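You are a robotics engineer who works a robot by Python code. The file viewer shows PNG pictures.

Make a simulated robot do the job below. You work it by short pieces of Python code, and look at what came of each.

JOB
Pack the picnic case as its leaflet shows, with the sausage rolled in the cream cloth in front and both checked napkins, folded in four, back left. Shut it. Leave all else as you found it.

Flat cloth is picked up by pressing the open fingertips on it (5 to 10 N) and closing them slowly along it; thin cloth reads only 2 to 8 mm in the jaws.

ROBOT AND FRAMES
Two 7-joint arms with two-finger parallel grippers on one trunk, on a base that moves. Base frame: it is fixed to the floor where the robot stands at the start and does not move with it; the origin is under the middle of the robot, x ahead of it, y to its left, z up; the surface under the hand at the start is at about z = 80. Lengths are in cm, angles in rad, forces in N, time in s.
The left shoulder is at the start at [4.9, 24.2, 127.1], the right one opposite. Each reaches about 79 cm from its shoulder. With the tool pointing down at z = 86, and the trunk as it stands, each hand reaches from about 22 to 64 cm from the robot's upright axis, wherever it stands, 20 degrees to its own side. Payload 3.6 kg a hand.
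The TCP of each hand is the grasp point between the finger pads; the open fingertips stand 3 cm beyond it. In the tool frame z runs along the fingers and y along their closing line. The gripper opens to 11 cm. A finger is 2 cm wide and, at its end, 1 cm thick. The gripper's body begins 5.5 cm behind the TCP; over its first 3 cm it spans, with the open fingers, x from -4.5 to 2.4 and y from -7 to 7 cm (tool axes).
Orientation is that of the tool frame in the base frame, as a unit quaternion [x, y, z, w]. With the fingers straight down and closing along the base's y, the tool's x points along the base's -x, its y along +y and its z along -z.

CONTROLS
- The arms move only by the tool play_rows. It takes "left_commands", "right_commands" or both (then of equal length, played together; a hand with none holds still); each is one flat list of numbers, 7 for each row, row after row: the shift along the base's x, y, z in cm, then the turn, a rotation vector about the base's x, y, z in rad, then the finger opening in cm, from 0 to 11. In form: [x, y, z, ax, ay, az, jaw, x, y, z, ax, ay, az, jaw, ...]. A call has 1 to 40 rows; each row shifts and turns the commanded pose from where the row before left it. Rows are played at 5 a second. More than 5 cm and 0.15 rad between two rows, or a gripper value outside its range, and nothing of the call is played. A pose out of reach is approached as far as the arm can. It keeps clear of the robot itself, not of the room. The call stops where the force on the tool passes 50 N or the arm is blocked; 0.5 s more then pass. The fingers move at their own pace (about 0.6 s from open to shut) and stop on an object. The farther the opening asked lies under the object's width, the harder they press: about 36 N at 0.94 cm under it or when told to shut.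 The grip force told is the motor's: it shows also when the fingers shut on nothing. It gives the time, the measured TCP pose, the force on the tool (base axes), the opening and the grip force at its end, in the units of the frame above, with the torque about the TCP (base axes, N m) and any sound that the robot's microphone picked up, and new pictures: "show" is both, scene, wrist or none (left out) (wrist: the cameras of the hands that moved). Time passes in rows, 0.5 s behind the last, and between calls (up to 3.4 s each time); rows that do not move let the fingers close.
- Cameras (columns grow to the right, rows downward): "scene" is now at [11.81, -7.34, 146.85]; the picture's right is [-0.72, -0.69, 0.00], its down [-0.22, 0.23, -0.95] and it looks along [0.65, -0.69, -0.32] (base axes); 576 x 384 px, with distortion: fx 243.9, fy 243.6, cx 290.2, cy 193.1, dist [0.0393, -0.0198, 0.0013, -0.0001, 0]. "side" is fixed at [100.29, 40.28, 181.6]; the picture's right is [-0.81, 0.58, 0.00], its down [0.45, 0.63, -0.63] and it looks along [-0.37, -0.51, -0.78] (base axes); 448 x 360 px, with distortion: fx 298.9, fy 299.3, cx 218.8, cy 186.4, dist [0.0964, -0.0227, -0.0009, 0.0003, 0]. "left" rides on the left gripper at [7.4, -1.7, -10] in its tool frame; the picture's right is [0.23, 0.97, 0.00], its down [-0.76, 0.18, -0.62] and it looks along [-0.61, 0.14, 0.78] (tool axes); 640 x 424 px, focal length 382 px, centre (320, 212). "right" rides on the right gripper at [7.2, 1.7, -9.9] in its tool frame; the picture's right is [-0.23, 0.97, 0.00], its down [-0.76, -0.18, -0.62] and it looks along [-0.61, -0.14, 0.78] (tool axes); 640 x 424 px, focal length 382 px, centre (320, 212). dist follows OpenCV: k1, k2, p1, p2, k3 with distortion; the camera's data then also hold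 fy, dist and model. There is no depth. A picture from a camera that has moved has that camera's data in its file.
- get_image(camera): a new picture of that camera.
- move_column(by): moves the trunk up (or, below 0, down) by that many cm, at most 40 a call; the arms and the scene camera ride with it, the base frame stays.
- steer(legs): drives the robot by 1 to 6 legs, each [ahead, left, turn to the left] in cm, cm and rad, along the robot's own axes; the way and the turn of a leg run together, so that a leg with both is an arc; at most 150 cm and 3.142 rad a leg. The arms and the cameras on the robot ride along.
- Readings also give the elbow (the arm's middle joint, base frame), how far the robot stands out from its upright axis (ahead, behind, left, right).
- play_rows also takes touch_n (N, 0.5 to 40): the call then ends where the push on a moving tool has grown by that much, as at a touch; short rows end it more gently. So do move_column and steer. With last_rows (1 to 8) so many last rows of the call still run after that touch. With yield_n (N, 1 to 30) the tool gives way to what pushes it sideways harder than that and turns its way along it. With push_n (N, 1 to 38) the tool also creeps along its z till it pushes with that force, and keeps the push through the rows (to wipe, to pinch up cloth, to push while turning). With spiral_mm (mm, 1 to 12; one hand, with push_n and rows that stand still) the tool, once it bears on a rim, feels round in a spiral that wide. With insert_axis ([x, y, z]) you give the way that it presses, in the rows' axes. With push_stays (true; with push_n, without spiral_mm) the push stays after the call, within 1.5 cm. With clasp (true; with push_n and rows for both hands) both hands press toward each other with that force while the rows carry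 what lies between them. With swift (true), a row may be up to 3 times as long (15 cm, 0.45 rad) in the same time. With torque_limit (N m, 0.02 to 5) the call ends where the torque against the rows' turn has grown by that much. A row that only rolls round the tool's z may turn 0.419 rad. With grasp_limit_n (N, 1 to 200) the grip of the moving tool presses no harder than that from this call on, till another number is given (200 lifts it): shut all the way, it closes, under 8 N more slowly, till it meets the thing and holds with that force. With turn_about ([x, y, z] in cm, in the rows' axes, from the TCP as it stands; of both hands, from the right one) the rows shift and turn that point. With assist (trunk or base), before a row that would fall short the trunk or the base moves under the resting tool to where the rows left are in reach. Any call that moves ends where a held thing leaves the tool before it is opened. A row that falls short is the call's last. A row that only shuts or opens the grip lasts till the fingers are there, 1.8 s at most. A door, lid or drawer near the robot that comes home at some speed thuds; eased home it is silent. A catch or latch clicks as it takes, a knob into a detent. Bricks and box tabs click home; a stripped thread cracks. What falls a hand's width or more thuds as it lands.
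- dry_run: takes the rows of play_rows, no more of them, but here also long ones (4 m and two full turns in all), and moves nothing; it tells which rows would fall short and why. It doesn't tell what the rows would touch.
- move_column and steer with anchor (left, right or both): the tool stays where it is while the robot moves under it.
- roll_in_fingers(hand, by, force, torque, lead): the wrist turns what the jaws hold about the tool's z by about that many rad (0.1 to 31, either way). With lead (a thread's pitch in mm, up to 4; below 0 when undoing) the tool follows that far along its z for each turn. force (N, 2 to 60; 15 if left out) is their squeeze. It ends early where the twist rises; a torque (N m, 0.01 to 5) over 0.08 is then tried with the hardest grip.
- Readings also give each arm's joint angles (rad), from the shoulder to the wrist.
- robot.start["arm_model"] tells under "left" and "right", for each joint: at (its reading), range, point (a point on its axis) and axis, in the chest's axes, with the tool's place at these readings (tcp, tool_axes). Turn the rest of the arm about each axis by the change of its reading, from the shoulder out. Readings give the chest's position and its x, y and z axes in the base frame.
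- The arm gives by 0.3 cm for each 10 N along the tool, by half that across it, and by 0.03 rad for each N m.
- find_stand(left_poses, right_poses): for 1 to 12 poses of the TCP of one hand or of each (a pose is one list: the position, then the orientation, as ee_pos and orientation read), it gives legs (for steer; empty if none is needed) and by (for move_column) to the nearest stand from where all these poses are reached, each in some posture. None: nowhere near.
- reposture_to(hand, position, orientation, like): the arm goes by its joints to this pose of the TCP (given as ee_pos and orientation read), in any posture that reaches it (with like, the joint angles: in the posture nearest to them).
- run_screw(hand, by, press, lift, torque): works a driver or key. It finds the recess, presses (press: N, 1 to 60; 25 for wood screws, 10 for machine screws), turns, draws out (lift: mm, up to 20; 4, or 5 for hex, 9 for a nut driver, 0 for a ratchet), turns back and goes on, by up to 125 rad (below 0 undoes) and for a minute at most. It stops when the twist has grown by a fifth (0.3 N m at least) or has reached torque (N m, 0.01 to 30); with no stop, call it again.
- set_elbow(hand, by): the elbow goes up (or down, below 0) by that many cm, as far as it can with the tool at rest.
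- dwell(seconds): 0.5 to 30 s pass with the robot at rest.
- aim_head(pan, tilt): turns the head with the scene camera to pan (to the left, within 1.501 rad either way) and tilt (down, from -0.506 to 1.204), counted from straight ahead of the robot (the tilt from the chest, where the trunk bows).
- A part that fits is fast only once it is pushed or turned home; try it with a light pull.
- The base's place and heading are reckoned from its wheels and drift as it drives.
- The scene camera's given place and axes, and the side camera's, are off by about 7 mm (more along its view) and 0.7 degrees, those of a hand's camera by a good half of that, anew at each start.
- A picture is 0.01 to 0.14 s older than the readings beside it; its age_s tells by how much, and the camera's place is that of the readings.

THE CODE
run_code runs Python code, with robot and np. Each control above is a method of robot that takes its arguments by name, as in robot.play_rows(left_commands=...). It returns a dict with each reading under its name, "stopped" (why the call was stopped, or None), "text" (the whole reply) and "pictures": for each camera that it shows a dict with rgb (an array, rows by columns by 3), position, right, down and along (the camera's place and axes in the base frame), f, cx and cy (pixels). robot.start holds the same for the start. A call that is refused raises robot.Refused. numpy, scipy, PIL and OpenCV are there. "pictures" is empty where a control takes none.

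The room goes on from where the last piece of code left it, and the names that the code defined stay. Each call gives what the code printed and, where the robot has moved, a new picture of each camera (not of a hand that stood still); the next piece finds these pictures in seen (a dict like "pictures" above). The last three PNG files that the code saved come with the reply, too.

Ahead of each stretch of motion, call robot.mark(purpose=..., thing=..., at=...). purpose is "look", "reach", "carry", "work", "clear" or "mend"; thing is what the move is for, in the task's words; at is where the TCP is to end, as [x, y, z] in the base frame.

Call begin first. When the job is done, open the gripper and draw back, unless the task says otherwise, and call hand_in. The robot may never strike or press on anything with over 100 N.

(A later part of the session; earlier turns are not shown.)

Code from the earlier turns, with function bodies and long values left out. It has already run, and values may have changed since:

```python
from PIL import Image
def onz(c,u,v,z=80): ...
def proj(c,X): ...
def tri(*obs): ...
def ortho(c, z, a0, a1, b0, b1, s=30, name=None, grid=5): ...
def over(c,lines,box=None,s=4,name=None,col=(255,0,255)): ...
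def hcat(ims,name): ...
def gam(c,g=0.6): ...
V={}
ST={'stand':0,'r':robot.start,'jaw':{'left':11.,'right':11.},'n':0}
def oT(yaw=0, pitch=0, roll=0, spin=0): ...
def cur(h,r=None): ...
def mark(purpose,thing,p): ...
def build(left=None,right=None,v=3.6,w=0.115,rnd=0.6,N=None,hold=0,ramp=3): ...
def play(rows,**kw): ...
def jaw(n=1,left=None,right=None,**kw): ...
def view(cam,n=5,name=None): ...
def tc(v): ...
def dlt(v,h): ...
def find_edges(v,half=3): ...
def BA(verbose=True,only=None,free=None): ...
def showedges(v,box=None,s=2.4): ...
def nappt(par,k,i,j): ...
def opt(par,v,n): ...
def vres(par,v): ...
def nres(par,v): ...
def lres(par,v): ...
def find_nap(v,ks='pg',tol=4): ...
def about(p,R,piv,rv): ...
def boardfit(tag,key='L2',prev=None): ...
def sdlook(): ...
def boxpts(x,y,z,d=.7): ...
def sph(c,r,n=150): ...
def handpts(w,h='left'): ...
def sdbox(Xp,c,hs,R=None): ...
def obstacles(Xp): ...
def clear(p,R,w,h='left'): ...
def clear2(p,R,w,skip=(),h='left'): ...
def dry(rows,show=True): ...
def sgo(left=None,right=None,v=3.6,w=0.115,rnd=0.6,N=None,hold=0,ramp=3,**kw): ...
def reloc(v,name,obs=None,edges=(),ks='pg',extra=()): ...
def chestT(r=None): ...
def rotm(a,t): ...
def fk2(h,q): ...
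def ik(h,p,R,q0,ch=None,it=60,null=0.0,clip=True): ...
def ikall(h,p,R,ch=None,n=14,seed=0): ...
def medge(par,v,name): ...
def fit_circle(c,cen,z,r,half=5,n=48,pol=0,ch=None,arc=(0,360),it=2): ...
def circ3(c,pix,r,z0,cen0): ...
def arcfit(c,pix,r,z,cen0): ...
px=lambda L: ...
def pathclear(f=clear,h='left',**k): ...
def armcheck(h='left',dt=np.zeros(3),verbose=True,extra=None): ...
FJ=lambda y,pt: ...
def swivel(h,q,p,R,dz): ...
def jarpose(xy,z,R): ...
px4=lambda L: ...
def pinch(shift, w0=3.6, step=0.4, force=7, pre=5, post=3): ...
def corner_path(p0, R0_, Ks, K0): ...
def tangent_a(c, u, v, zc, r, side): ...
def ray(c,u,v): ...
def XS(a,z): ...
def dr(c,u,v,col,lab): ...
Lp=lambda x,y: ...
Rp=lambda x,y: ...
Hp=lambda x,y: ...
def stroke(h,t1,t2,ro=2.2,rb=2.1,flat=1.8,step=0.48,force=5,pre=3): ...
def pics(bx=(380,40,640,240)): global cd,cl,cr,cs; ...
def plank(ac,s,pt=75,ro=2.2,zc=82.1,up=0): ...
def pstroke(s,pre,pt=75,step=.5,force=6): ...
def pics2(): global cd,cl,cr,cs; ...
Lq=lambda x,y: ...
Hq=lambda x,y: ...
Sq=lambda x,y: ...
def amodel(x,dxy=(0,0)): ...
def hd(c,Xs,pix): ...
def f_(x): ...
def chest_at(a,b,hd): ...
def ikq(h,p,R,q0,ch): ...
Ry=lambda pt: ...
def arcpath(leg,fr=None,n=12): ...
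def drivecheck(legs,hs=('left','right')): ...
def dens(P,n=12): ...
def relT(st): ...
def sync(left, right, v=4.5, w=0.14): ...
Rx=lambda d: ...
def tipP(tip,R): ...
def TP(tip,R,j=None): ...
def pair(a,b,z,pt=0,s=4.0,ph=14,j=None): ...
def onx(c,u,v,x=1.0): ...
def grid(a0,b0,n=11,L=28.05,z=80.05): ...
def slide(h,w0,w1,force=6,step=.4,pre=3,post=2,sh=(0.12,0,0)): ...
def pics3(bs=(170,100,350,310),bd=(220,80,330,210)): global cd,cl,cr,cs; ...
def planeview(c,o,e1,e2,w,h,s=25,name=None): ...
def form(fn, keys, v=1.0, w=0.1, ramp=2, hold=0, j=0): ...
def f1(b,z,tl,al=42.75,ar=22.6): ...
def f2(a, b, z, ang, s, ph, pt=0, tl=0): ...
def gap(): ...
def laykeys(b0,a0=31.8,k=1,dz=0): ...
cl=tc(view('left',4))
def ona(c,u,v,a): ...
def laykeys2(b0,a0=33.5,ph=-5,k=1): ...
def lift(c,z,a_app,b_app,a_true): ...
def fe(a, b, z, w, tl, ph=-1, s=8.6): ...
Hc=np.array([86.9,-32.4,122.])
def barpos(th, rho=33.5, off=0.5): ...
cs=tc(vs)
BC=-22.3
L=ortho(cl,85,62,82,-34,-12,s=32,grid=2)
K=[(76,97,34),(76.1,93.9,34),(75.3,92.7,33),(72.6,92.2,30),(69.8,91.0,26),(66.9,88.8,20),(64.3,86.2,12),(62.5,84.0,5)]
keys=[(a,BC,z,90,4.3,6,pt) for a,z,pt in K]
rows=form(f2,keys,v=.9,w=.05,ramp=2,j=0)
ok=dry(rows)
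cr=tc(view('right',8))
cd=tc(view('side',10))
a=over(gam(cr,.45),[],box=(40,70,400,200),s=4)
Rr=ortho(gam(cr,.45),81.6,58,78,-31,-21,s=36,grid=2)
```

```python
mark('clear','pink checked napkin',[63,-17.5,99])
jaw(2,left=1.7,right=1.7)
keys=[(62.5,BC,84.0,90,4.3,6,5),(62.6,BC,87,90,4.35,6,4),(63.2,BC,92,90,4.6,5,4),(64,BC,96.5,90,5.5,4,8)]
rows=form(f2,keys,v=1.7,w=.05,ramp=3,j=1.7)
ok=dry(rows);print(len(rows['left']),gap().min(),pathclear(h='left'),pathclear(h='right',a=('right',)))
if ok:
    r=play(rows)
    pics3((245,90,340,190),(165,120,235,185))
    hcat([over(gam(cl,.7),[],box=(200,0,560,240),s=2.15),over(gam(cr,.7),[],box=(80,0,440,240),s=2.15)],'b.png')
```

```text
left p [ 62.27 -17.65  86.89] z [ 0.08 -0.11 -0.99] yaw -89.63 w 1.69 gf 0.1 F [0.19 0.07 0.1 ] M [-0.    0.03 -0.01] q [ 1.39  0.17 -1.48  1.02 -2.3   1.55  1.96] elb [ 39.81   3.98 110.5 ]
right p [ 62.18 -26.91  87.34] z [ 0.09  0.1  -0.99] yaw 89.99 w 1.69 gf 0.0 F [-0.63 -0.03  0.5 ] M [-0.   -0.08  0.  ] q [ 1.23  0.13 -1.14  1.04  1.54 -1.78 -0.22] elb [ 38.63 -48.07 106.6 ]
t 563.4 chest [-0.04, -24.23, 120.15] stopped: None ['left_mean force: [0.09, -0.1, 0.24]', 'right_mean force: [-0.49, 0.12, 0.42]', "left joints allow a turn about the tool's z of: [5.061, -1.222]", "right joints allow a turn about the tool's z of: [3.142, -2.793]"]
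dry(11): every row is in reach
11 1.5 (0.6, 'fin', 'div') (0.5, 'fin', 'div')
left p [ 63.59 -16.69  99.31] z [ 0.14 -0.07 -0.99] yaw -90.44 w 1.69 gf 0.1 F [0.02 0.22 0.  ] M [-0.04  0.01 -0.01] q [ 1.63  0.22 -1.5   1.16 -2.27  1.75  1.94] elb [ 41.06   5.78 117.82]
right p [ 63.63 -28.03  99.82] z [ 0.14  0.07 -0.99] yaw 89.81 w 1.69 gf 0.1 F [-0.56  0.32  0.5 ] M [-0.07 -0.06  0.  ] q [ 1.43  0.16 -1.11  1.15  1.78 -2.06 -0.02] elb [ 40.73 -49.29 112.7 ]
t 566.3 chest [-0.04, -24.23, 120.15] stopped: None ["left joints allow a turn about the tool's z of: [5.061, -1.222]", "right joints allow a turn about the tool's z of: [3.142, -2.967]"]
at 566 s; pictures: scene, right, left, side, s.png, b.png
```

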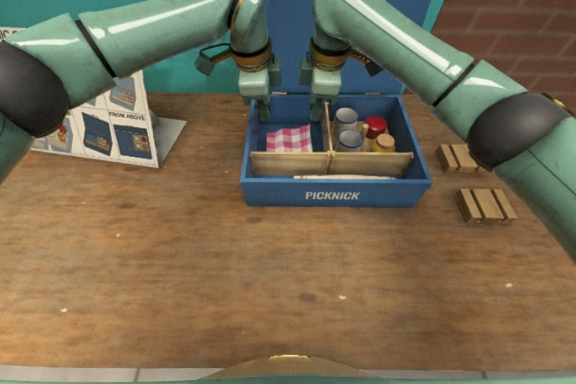

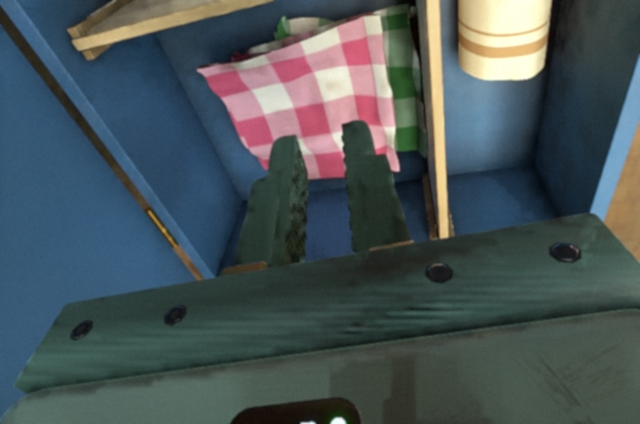

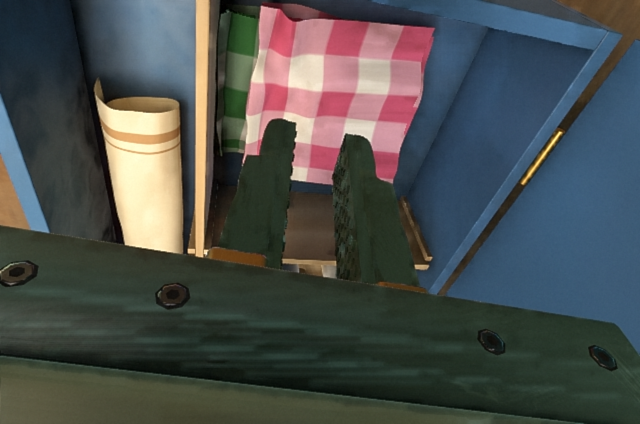

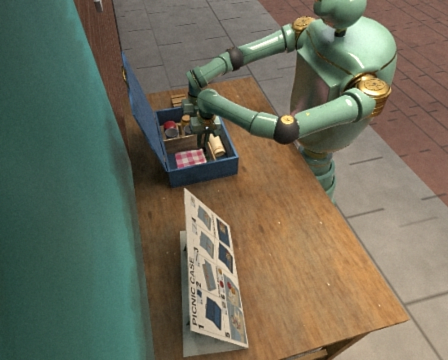

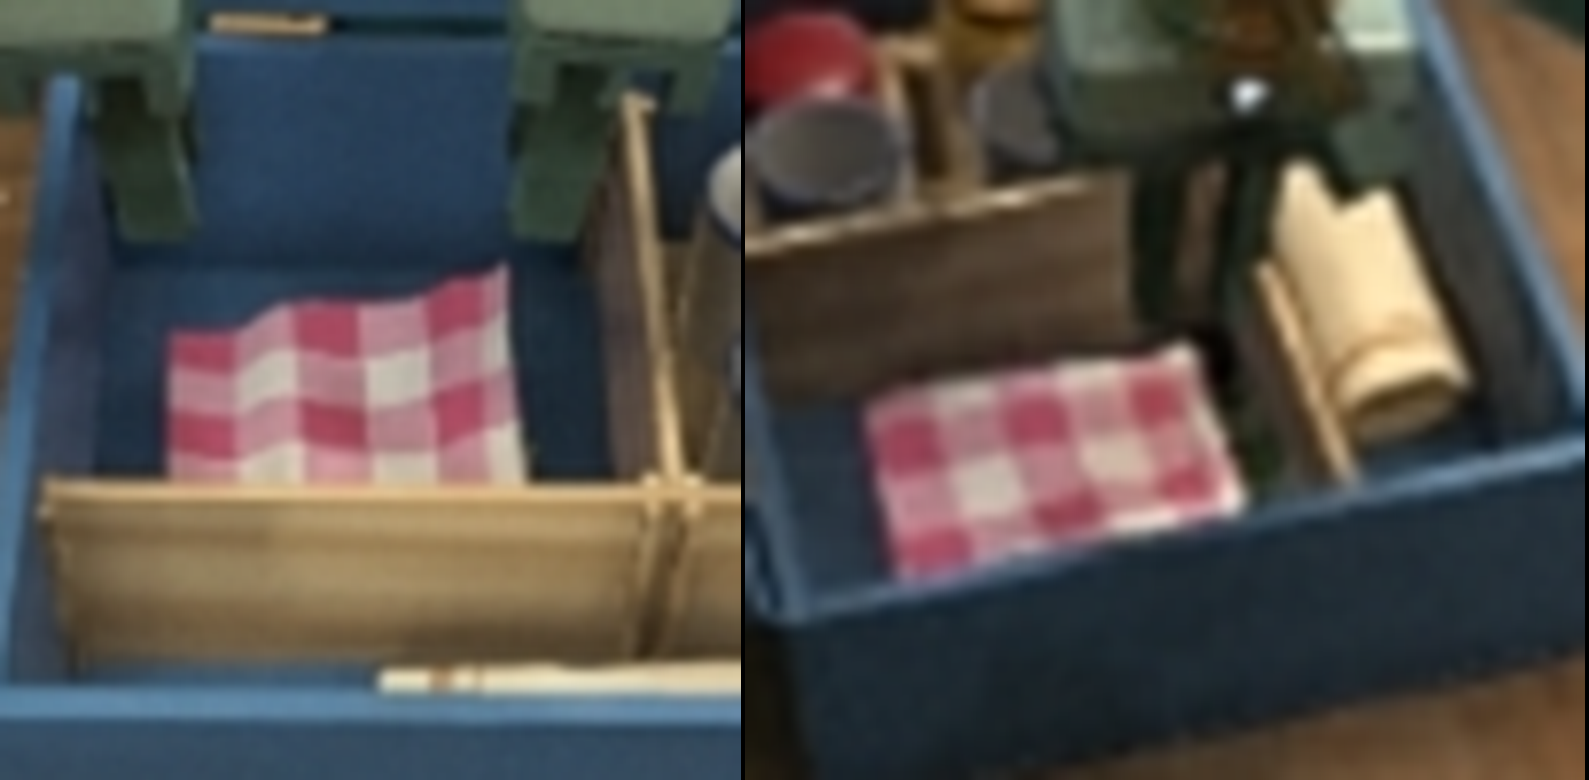

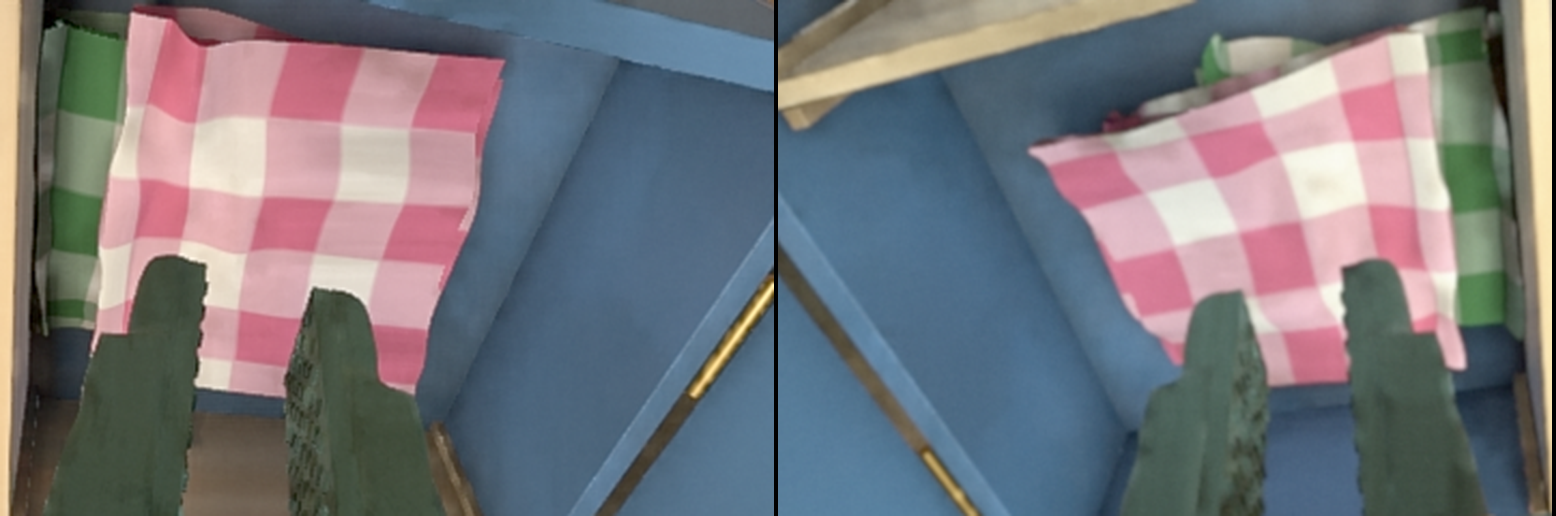

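```python
cr=tc(view('right',8));cl=tc(view('left',8))
print('top far right',tri((cs,309.5,123.7),(cr,198.1,69.8)))
print('top far left',tri((cs,266.5,132.7),(cl,434,28.4)))
print('fold left',tri((cl,262,4.7),(cr,398.6,170.7)))
print('mid',tri((cl,200+265/2.15,197/2.15),(cr,80+(1302-778)/2.15,226/2.15)))
Image.fromarray(np.vstack([over(gam(cr,.6),[],box=(185,0,425,100),s=6),over(gam(cl,.6),[],box=(215,0,455,100),s=6)])).save('a.png')
print([onz(cr,232,56,z) for z in(81,82,83)],cr['position'])
```

```text
top far right (array([ 74.54, -28.02,  84.6 ]), [0.29, 0.29])
top far left (array([ 74.08, -15.5 ,  81.21]), [0.03, 0.03])
fold left (array([ 61.95, -15.7 ,  83.34]), [0.03, 0.03])
mid (array([ 67.45, -21.6 ,  80.88]), [0.0, 0.0])
[array([ 73.56, -27.04,  81.  ]), array([ 73.11, -27.36,  82.  ]), array([ 72.65, -27.69,  83.  ])] [ 60.51 -36.51 109.83]
at 566 s; pictures: a.png
```

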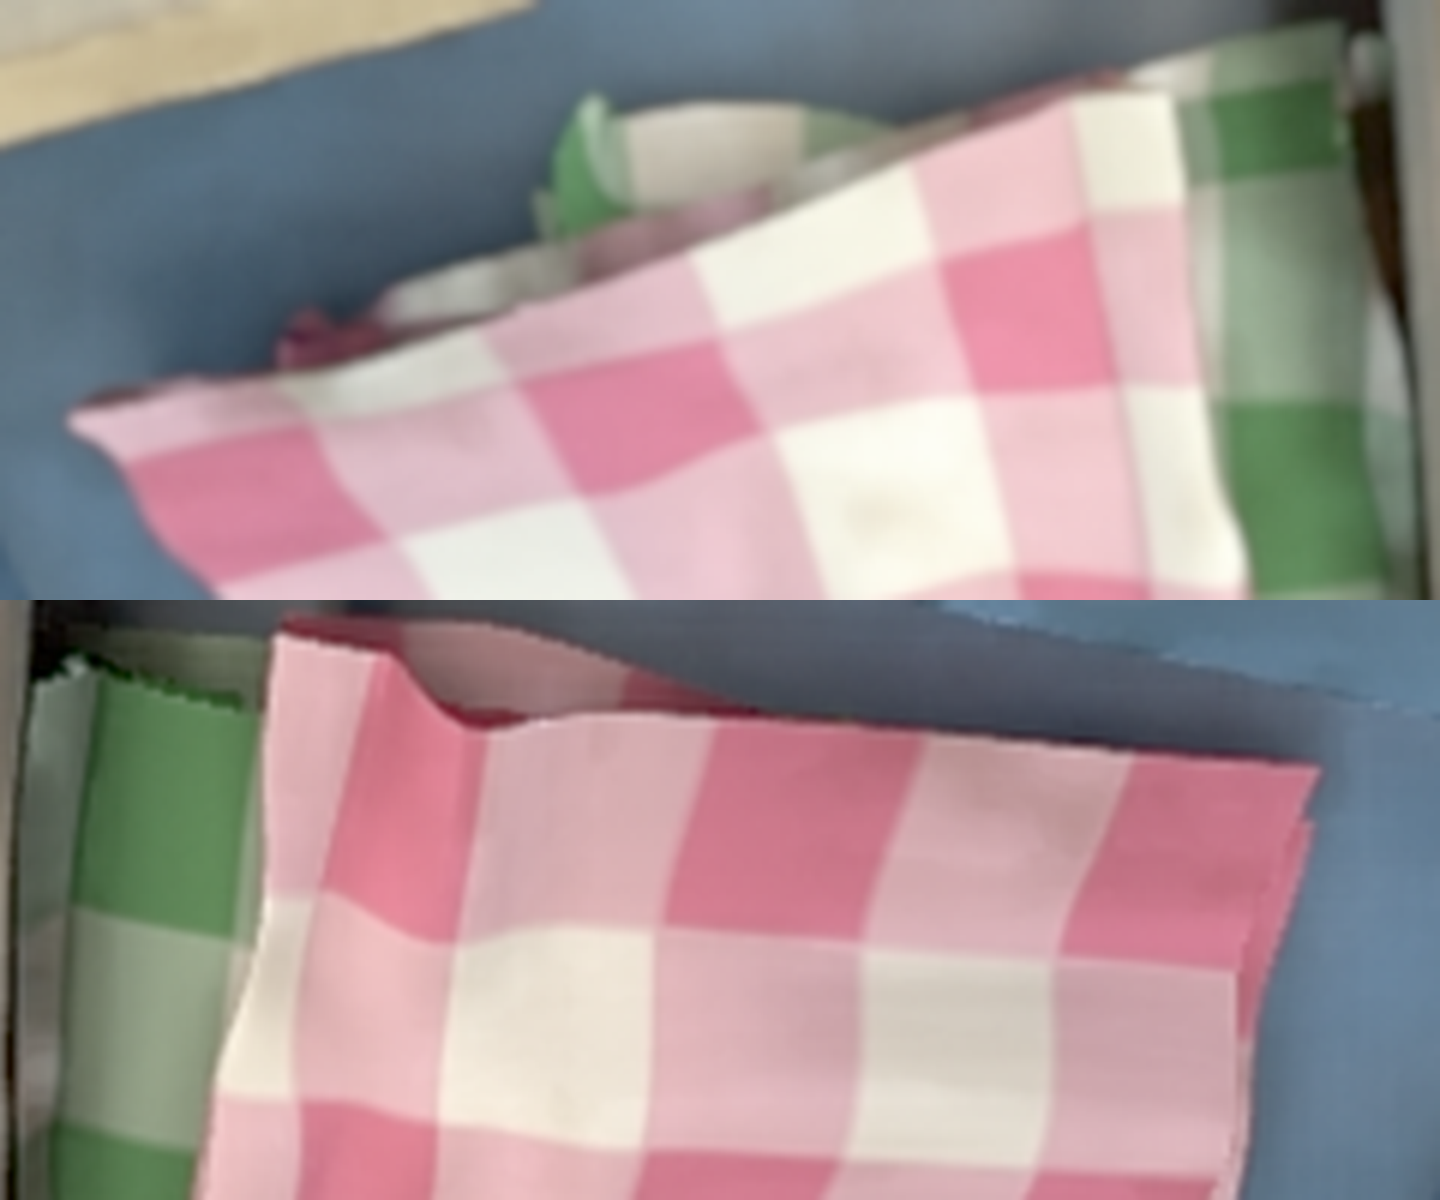

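```python
cs=tc(view('scene',8));cd=tc(view('side',8))
a=over(cl,[],box=(505,115,585,200),s=7);b=over(cr,[],box=(125,185,205,270),s=7);c_=over(cs,[],box=(262,80,302,105),s=595/25)
hcat([a,b,c_],'a.png')
ims=[]
for k in('H2','H3','H12'):
    c=tc(V[k]);u=proj(c,Hc[None])[0];ims.append(over(c,[],box=(int(u[0])-28,int(u[1])-16,int(u[0])+28,int(u[1])+18),s=10));print(k,int(u[0])-28,int(u[1])-16)
hcat(ims,'b.png')
```

```text
H2 171 10
H3 218 53
H12 169 60
at 566 s; pictures: b.png
```

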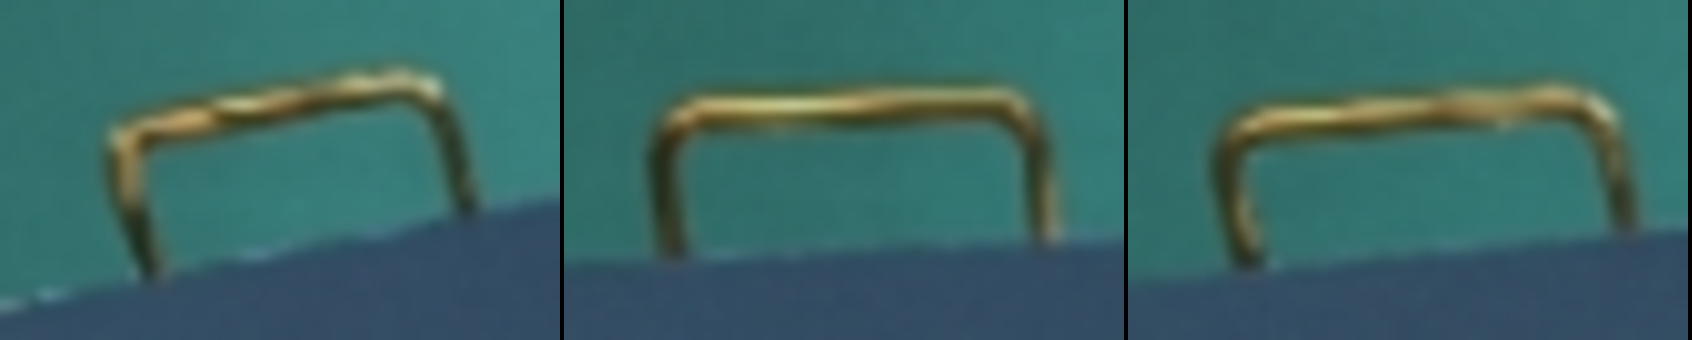

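```python
H2,H3,H12=tc(V['H2']),tc(V['H3']),tc(V['H12'])
print(tri((H2,183.5,23.5),(H3,229.6,65.0),(H12,180.2,73.2)),tri((H2,213.5,18.5),(H3,263.8,64.0),(H12,215.9,70.8)))
print('bar on a=87.4',ona(H3,246.7,63.8,87.4),ona(H12,198,71.2,87.4),'lid edge',ona(H3,247,78.2,86.6))
a=over(cl,[],box=(505,115,585,200),s=6);b=over(cr,[],box=(125,185,205,270),s=6);c_=over(cs,[],box=(265,85,295,102),s=30)
Image.fromarray(np.hstack([a,b,c_[:,:700]])).save('c.png')
print(cl['position'],cr['position'],cs['position'])
```

```text
(array([ 87.11, -28.61, 123.09]), [0.05, 0.03, 0.02]) (array([ 86.82, -36.82, 123.05]), [0.07, 0.09, 0.1])
bar on a=87.4 [ 87.4  -32.66 123.11] [ 87.4  -32.74 123.13] lid edge [ 86.6  -32.33 120.1 ]
[ 60.77  -8.93 108.48] [ 60.51 -36.51 109.83] [ 18.97 -22.67 133.21]
at 566 s; pictures: c.png
```

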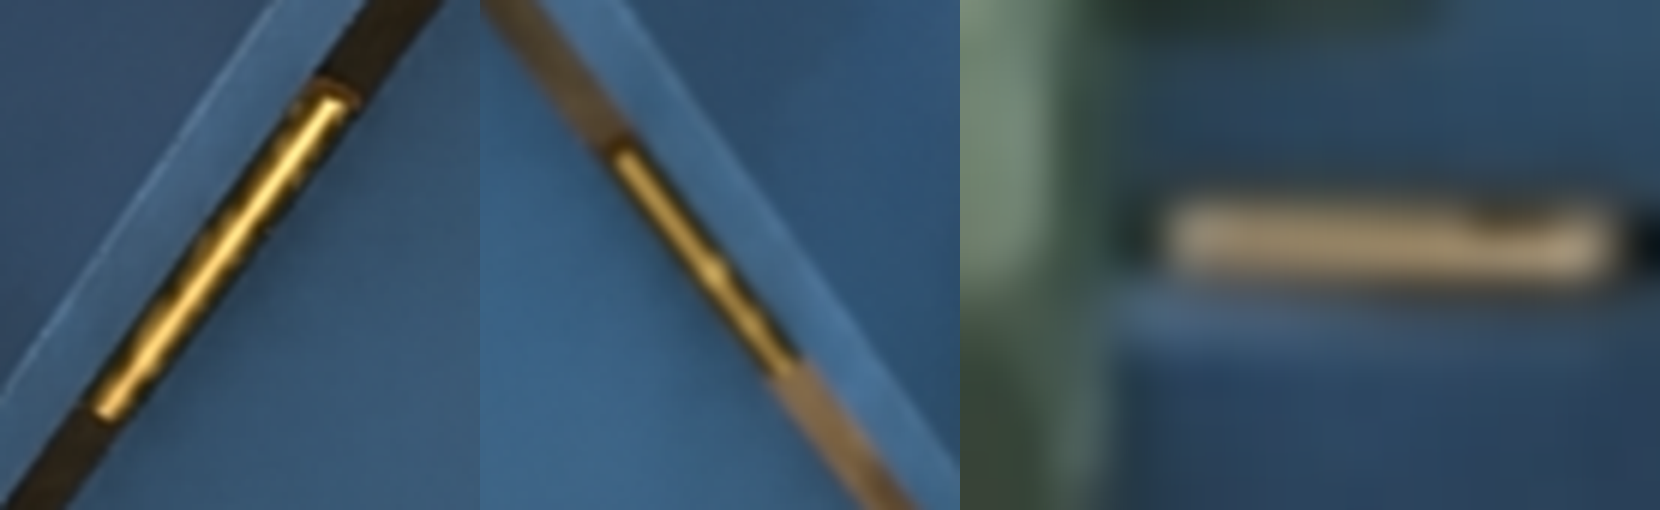

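```python
print(tri((cl,560.5,131.3),(cr,176.2,247.0),(cs,271.9,93.0)),tri((cl,522.2,184.2),(cr,147.8,209.7),(cs,286.8,93.2)))
print(tri((cl,560.5,131.3),(cs,271.9,93.0)),tri((cr,147.8,209.7),(cs,286.8,93.2)))
RG=lambda pt:Ry(pt)*oT(90)
BAR=np.array([87.2,-32.6,123.5])
pre=BAR-RG(80).apply([0,0,1])*7.0
print(pre)
rows=build(left=[(np.array([55,-10,103.]),Ry(6)*oT(262),4),(np.array([36,0,102.]),oT(240),8)],
           right=[(np.array([65,-31,108.]),RG(30),2),(np.array([71,-32.6,120.]),RG(65),2.4),(pre,RG(80),2.4)],v=3.2,w=.11)
print(len(rows['left']),dry(rows),gap().min(),pathclear(h='left'),pathclear(h='right',a=('right',)))
o=armcheck('right',verbose=False);print(min(x[1] for x in o));o=armcheck('left',verbose=False);print(min((x[1],x[2]) for x in o))
```

```text
(array([ 79.32, -17.2 ,  91.24]), [0.2, 0.39, 0.38]) (array([ 79.52, -21.29,  91.08]), [0.19, 0.42, 0.42])
(array([ 80.09, -17.41,  90.38]), [0.02, 0.02]) (array([ 79.05, -21.54,  91.54]), [0.37, 0.37])
[ 80.31 -32.6  124.72]
dry(15): every row is in reach
15 True 3.2 (6.1, 'fin', 'case') (3.9, 'fin', 'lid')
17.871410239877324
(np.float64(19.816102643444992), 'lid')
at 566 s; pictures: scene, side
```

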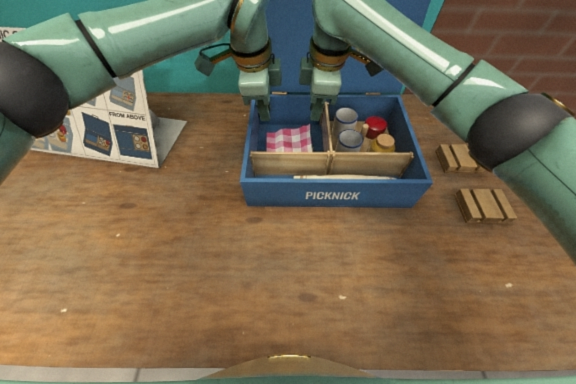

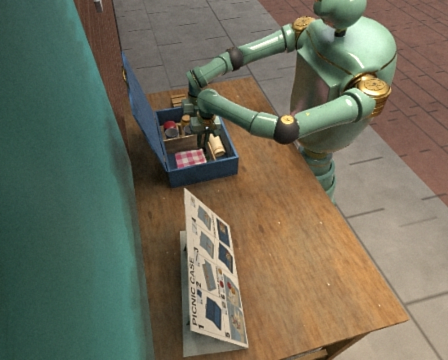

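```python
mark('reach','handle of the picnic case lid',BAR-RG(80).apply([0,0,1])*1.7)
r=play(rows)
pics3((200,0,440,210),(105,40,265,190))
X=np.array([[87.2,-28.5,123.5],[87.2,-36.7,123.5]])
over(cr,[X],s=2,name='b.png');print(cr['position'])
```

```text
left p [ 35.97   0.04 101.97] z [-0. -0. -1.] yaw -119.69 w 7.85 gf 0.1 F [ 0.15 -0.37  0.1 ] M [0.06 0.03 0.  ] q [ 1.72  1.08 -1.54  2.45 -2.16  1.94  1.79] elb [ 27.26  27.64 120.21]
right p [ 80.32 -32.5  124.78] z [ 0.98 -0.   -0.17] yaw 90.10 w 2.3 gf 0.0 F [-2.35  1.33  1.2 ] M [-0.04  0.08 -0.18] q [ 1.65  0.23 -1.16  1.13  0.55 -1.16 -0.22] elb [ 41.31 -51.31 119.39]
t 569.8 chest [-0.04, -24.22, 120.15] stopped: None ["left joints allow a turn about the tool's z of: [4.887, -1.745]", "right joints allow a turn about the tool's z of: [4.189, -3.491]"]
[ 69.23 -40.19 125.01]
at 570 s; pictures: scene, right, left, side, s.png, b.png
```

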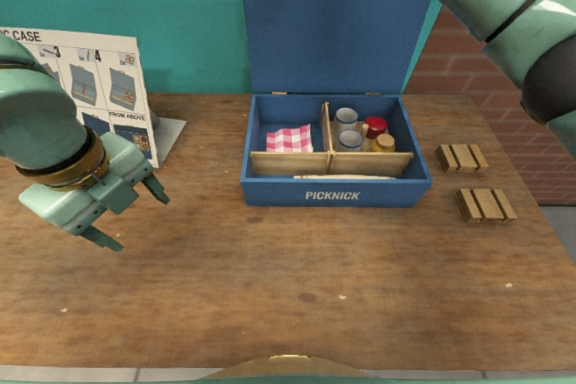

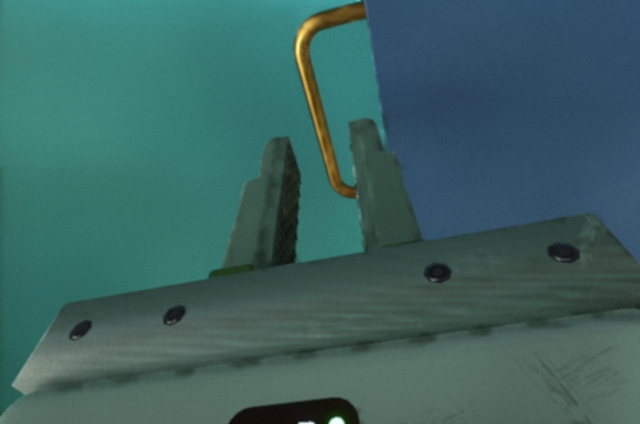

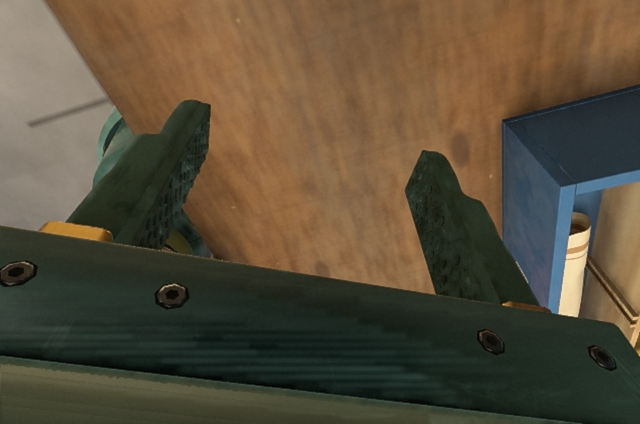

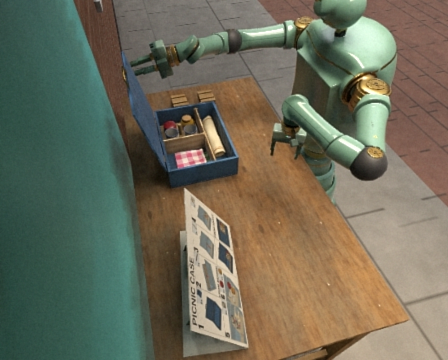

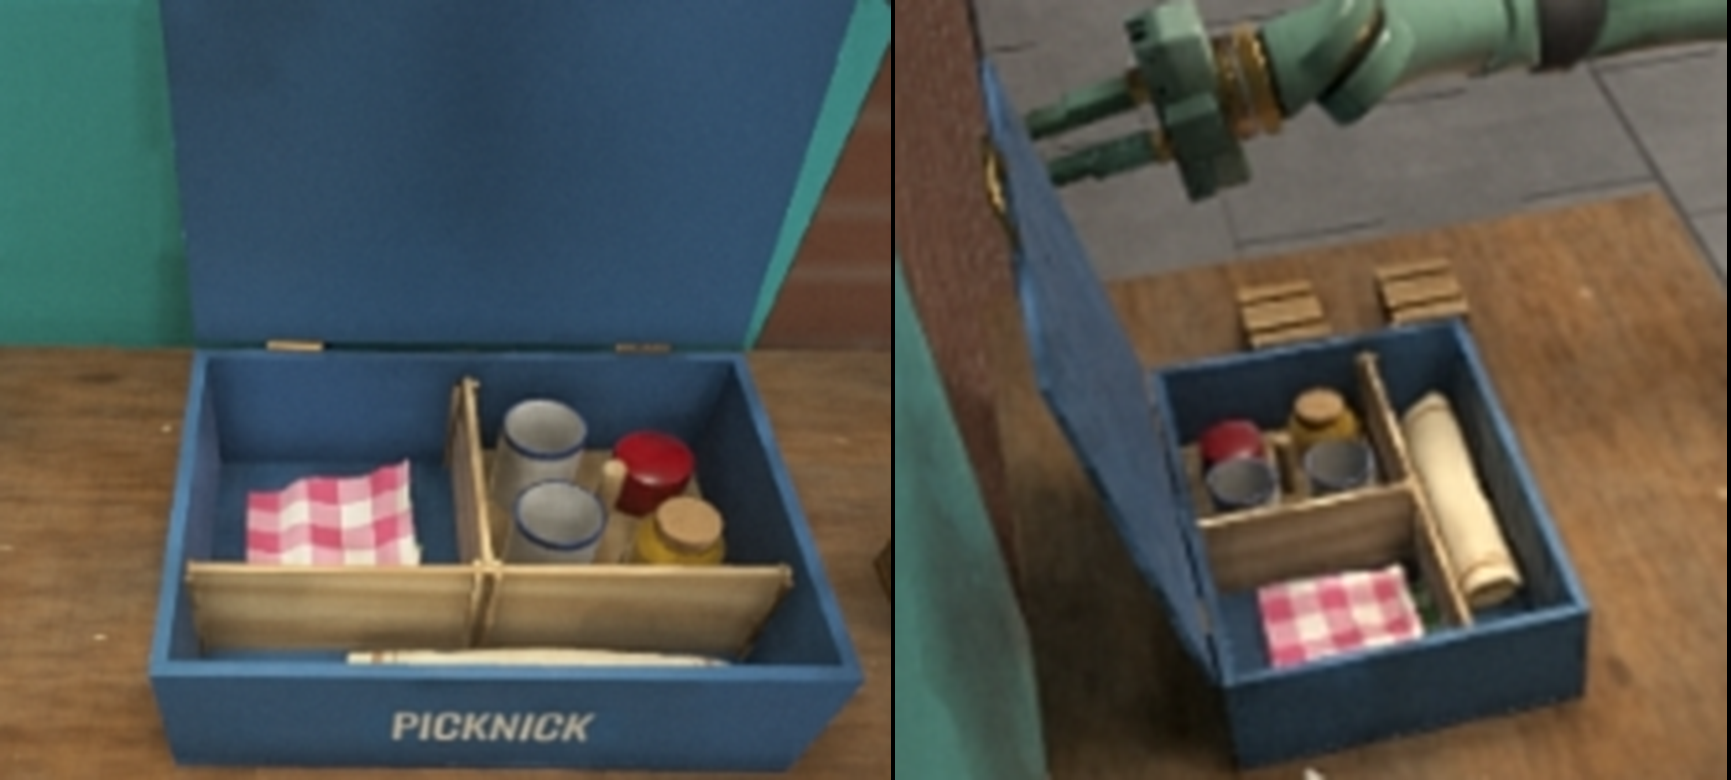

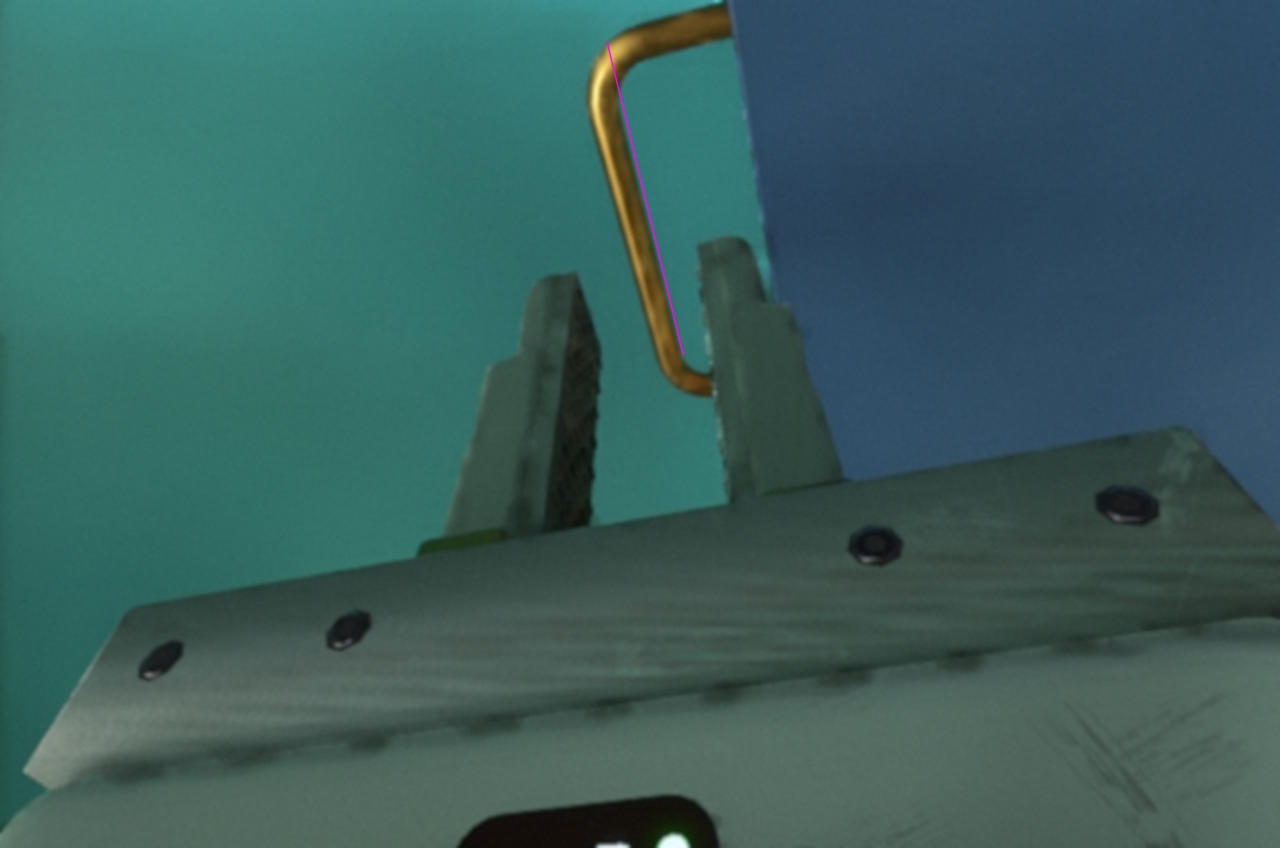

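```python
cr=tc(view('right',6));cd=tc(view('side',10))
print(tri((cr,305.5,26),(H2,213.5,18.5),(H3,263.8,64.0),(H12,215.9,70.8)))
print(tri((cr,338,189),(H2,183.5,23.5),(H3,229.6,65.0),(H12,180.2,73.2)))
for a in(86.5,87.2,88): print(a,ona(cr,305.5,26,a).round(2),ona(cr,338,189,a).round(2),ona(cr,317,117,a).round(2),ona(cr,365,10,a-.7).round(2),ona(cr,377,80,a-.9).round(2))
def loop(a,z,w=4.5,t=13.8,h=3.3):
    t=np.radians(t);d=np.array([np.sin(t),0,np.cos(t)]);c=np.array([a,-32.55,z]);e=np.array([0,1,0.]);r=1.2
    P=[c+e*w-d*h]+[c+e*(w-r+r*np.cos(u))+d*(-r+r*np.sin(u)) for u in np.linspace(0,np.pi/2,5)]
    return np.array(P+[p*[1,-1,1]+[0,2*c[1],0] for p in P[::-1]])
a=over(cr,[loop(87.4,124.0)],box=(270,0,410,210),s=4);b=over(cd,[loop(87.2,123.3)],box=(112,50,142,95),s=840/45)
hcat([a,b],'b.png')
```

```text
(array([ 86.23, -36.68, 123.27]), [0.28, 0.12, 0.12, 0.19])
(array([ 86.14, -28.49, 123.45]), [0.47, 0.21, 0.23, 0.2])
86.5 [ 86.5  -36.63 123.53] [ 86.5  -28.28 123.9 ] [ 86.5  -32.64 124.02] [ 85.8  -36.71 121.13] [ 85.6  -33.89 121.11]
87.2 [ 87.2  -36.49 123.47] [ 87.2  -27.8  123.86] [ 87.2  -32.34 123.98] [ 86.5  -36.56 120.96] [ 86.3  -33.62 120.94]
88 [ 88.   -36.33 123.4 ] [ 88.   -27.25 123.8 ] [ 88.   -31.99 123.93] [ 87.3  -36.39 120.78] [ 87.1  -33.31 120.75]
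at 570 s; pictures: b.png
```

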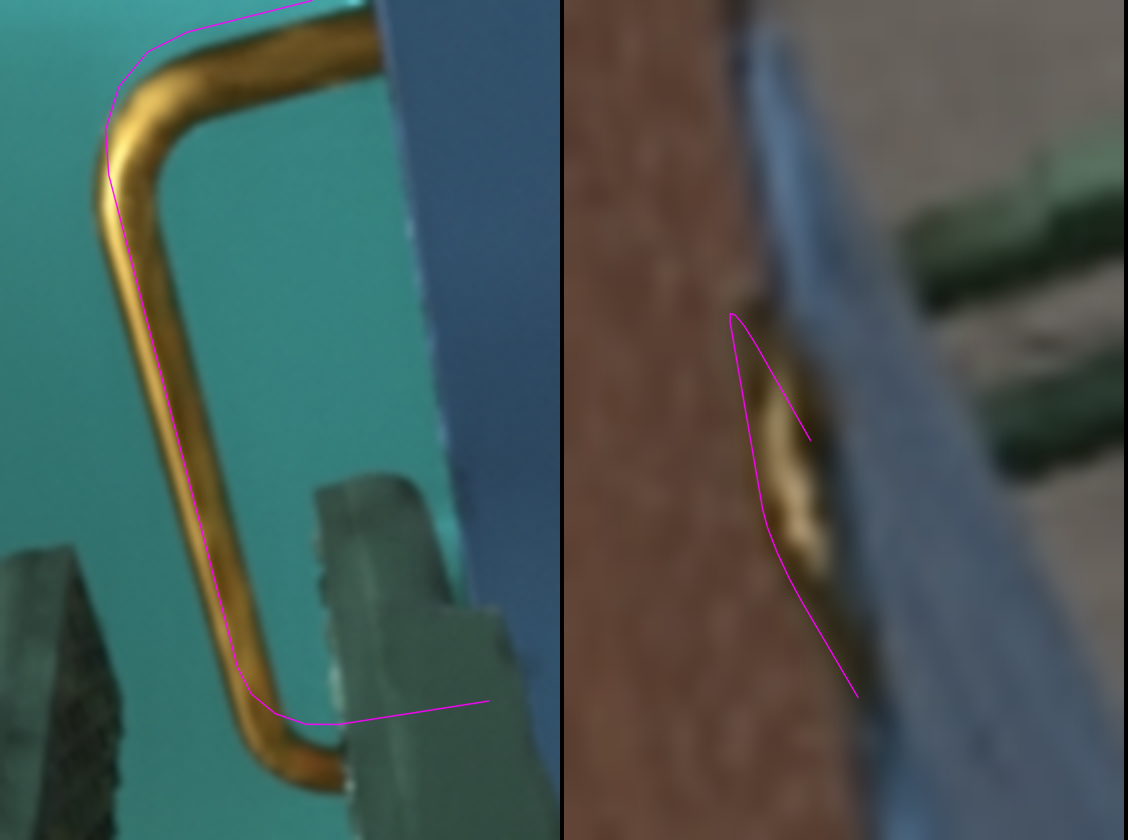

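```python
BAR=np.array([86.7,-32.4,124.0]);DG=1.6
G=BAR-RG(80).apply([0,0,1])*DG
r=sgo(right=[(G+[-2.5,0,.42],RG(80),2.4),(G,RG(80),2.4)],v=1.0,ramp=2,touch_n=4)
cr=tc(view('right',3));over(cr,[np.array([[86.7,-28.5,124],[86.7,-36.7,124]])],box=(200,0,480,280),s=3,name='b.png')
```

```text
dry(7): every row is in reach
right p [ 85.08 -32.45 124.23] z [ 0.98 -0.01 -0.17] yaw 90.34 w 2.3 gf 0.0 F [-2.04  1.35  1.4 ] M [-0.04  0.11 -0.18] q [ 1.72  0.07 -1.2   0.7   0.52 -0.86 -0.37] elb [ 41.63 -46.13 121.3 ]
t 572.2 chest [-0.04, -24.21, 120.15] stopped: None ["right joints allow a turn about the tool's z of: [4.189, -3.142]"]
at 572 s; pictures: scene, right, side, b.png
```

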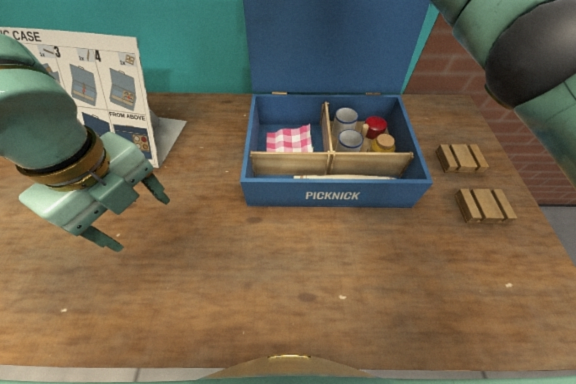

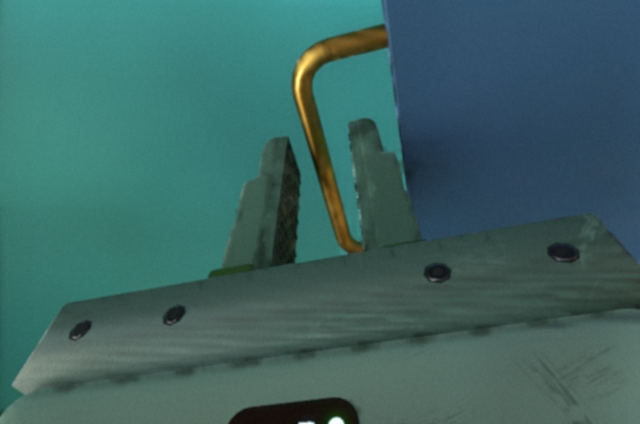

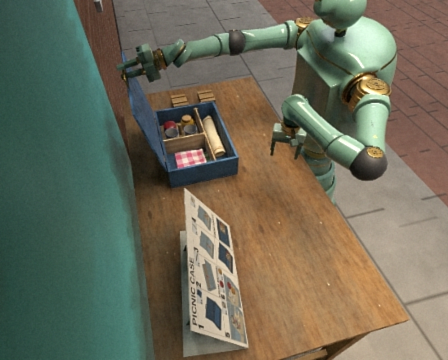

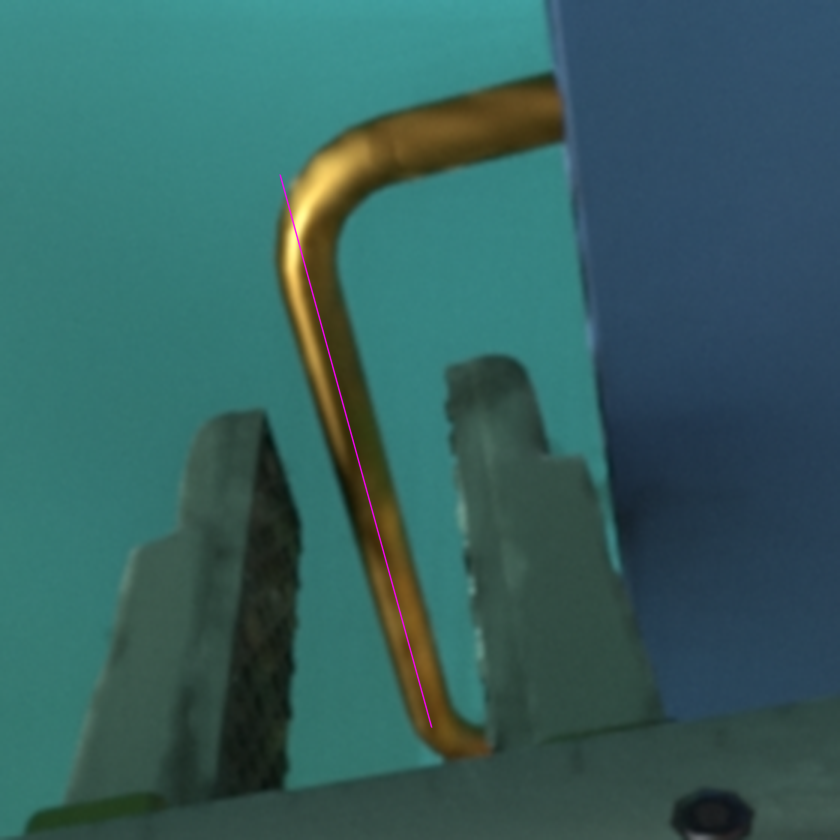

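```python
for a in(86,86.5,87.2): print(a,ona(cr,307.3,60,a).round(2),ona(cr,348.3,247.3,a).round(2),ona(cr,322,161,a).round(2))
H0=np.array([79.45,91.65]);
def fl(th,pt):
    f=(TH0-th)/(TH0+89.7);t=np.radians(th);h=H0+[0,-.27*f]
    bar=np.array([h[0]+RHO*np.sin(t),-32.45,h[1]+RHO*np.cos(t)]);R=RG(pt)
    return {'right':(bar-DG*R.apply([0,0,1]),R)}
d=np.array([86.7,123.95])-H0;RHO=np.linalg.norm(d);TH0=np.degrees(np.arctan2(*d));print(RHO,TH0)
for pe in(75,68,60):
    keys=[(TH0,80),(-20,80-(80-pe)*.3),(-55,80-(80-pe)*.65),(-89.7,pe)]
    rows=form(fl,keys,v=2.2,ramp=3,j=2.4);print(pe,len(rows['right']),dry(rows),ST['path']['right'][0][-1].round(2))
```

```text
86 [ 86.   -36.72 123.63] [ 86.  -28.8 123.9] [ 86.   -33.22 124.01]
86.5 [ 86.5  -36.58 123.6 ] [ 86.5  -28.33 123.87] [ 86.5  -32.93 123.99]
87.2 [ 87.2  -36.38 123.55] [ 87.2  -27.67 123.84] [ 87.2  -32.53 123.96]
33.103662939318355 12.65083326739319
dry(30): every row is in reach
75 30 True [ 44.8  -32.45  91.97]
dry(30): every row is in reach
68 30 True [ 44.86 -32.45  92.15]
dry(30): every row is in reach
60 30 True [ 44.96 -32.45  92.35]
at 572 s; pictures: scene, side
```

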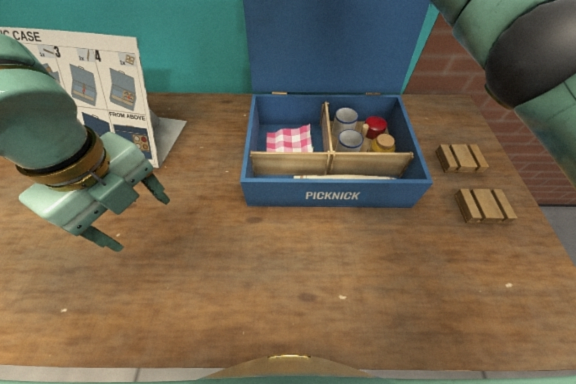

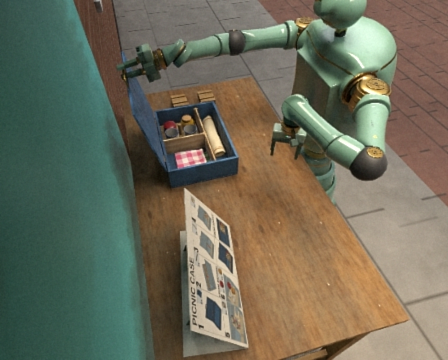

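```python
r=jaw(3,right=0,grasp_limit_n=15)
p0=cur('right')[0].copy()
mark('work','lid of the picnic case',[44.85,-32.45,92.1])
PT=lambda th:80-(80-68)*(TH0-th)/(TH0+89.7)
if r['right_grip_width']>.2:
    rows=form(fl,[(TH0,80),(-25,PT(-25))],v=1.6,ramp=3,j=0)
    r=play(rows,yield_n=5)
    print(r['text'][:600]);print('planned',ST['path']['right'][0][-1].round(2))
    pics3((200,0,440,210),(105,40,265,190))
```

```text
right p [ 85.06 -32.48 124.14] z [ 0.98  0.   -0.18] yaw 88.85 w 0.68 gf 30.7 F [-6.48  0.89  1.3 ] M [ 0.12  0.19 -0.26] q [ 1.72  0.07 -1.2   0.71  0.52 -0.86 -0.37] elb [ 41.61 -46.37 121.3 ]
t 573.8 chest [-0.06, -24.22, 120.15] stopped: None ['left_mean force: [0.24, -0.19, 0.11]', 'right_mean force: [-3.02, 2.53, 1.32]', "right joints allow a turn about the tool's z of: [4.189, -3.142]"]
right p [ 63.63 -32.57 121.65] z [ 0.98  0.01 -0.2 ] yaw 88.76 w 0.68 gf 31.1 F [-5.89  4.02  8.4 ] M [ 0.13 -0.01 -0.18] q [ 1.38  0.44 -1.    1.98  0.71 -1.86  0.08] elb [ 38.65 -57.64 111.89]
t 577.6 chest [-0.13, -24.08, 120.15] stopped: None ["right joints allow a turn about the tool's z of: [3.142, -4.014]"]
clock: 577.6
left_ee_pos: [33.98, -13.08, 102.02]
left_orientation: [0.943, 0.332, -0.001, 0.0]
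left_ft_force: [0.2, -0.1, -0.1]
left_wrist_torque: [0.02, 0.02, -0.01]
left_grip_width: 7.85
left_finger_force: 0.0
left_joint angles: [1.719, 1.079, -1.536, 2.45, -2.164, 1.944, 1.787]
left_elbow: [36.09, 15.71, 120.21]
right_ee_pos: [47.84, -53.64, 121.65]
right_orientation: [-0.437, 0.638, -0.521, 0.362]
right_ft_force: [-4.0, 5.9, 8.4]
right_wrist_torque: [0.12, -0.06, -0.18]
right_grip_width: 0.68
right_finger_force: 31.1
right_joint angles: [1.377, 0.435, -1.002, 1.979, 0.71, -1.861, 0.08]
ri
planned [ 63.91 -32.45 121.95]
at 578 s; pictures: scene, right, side, s.png
```

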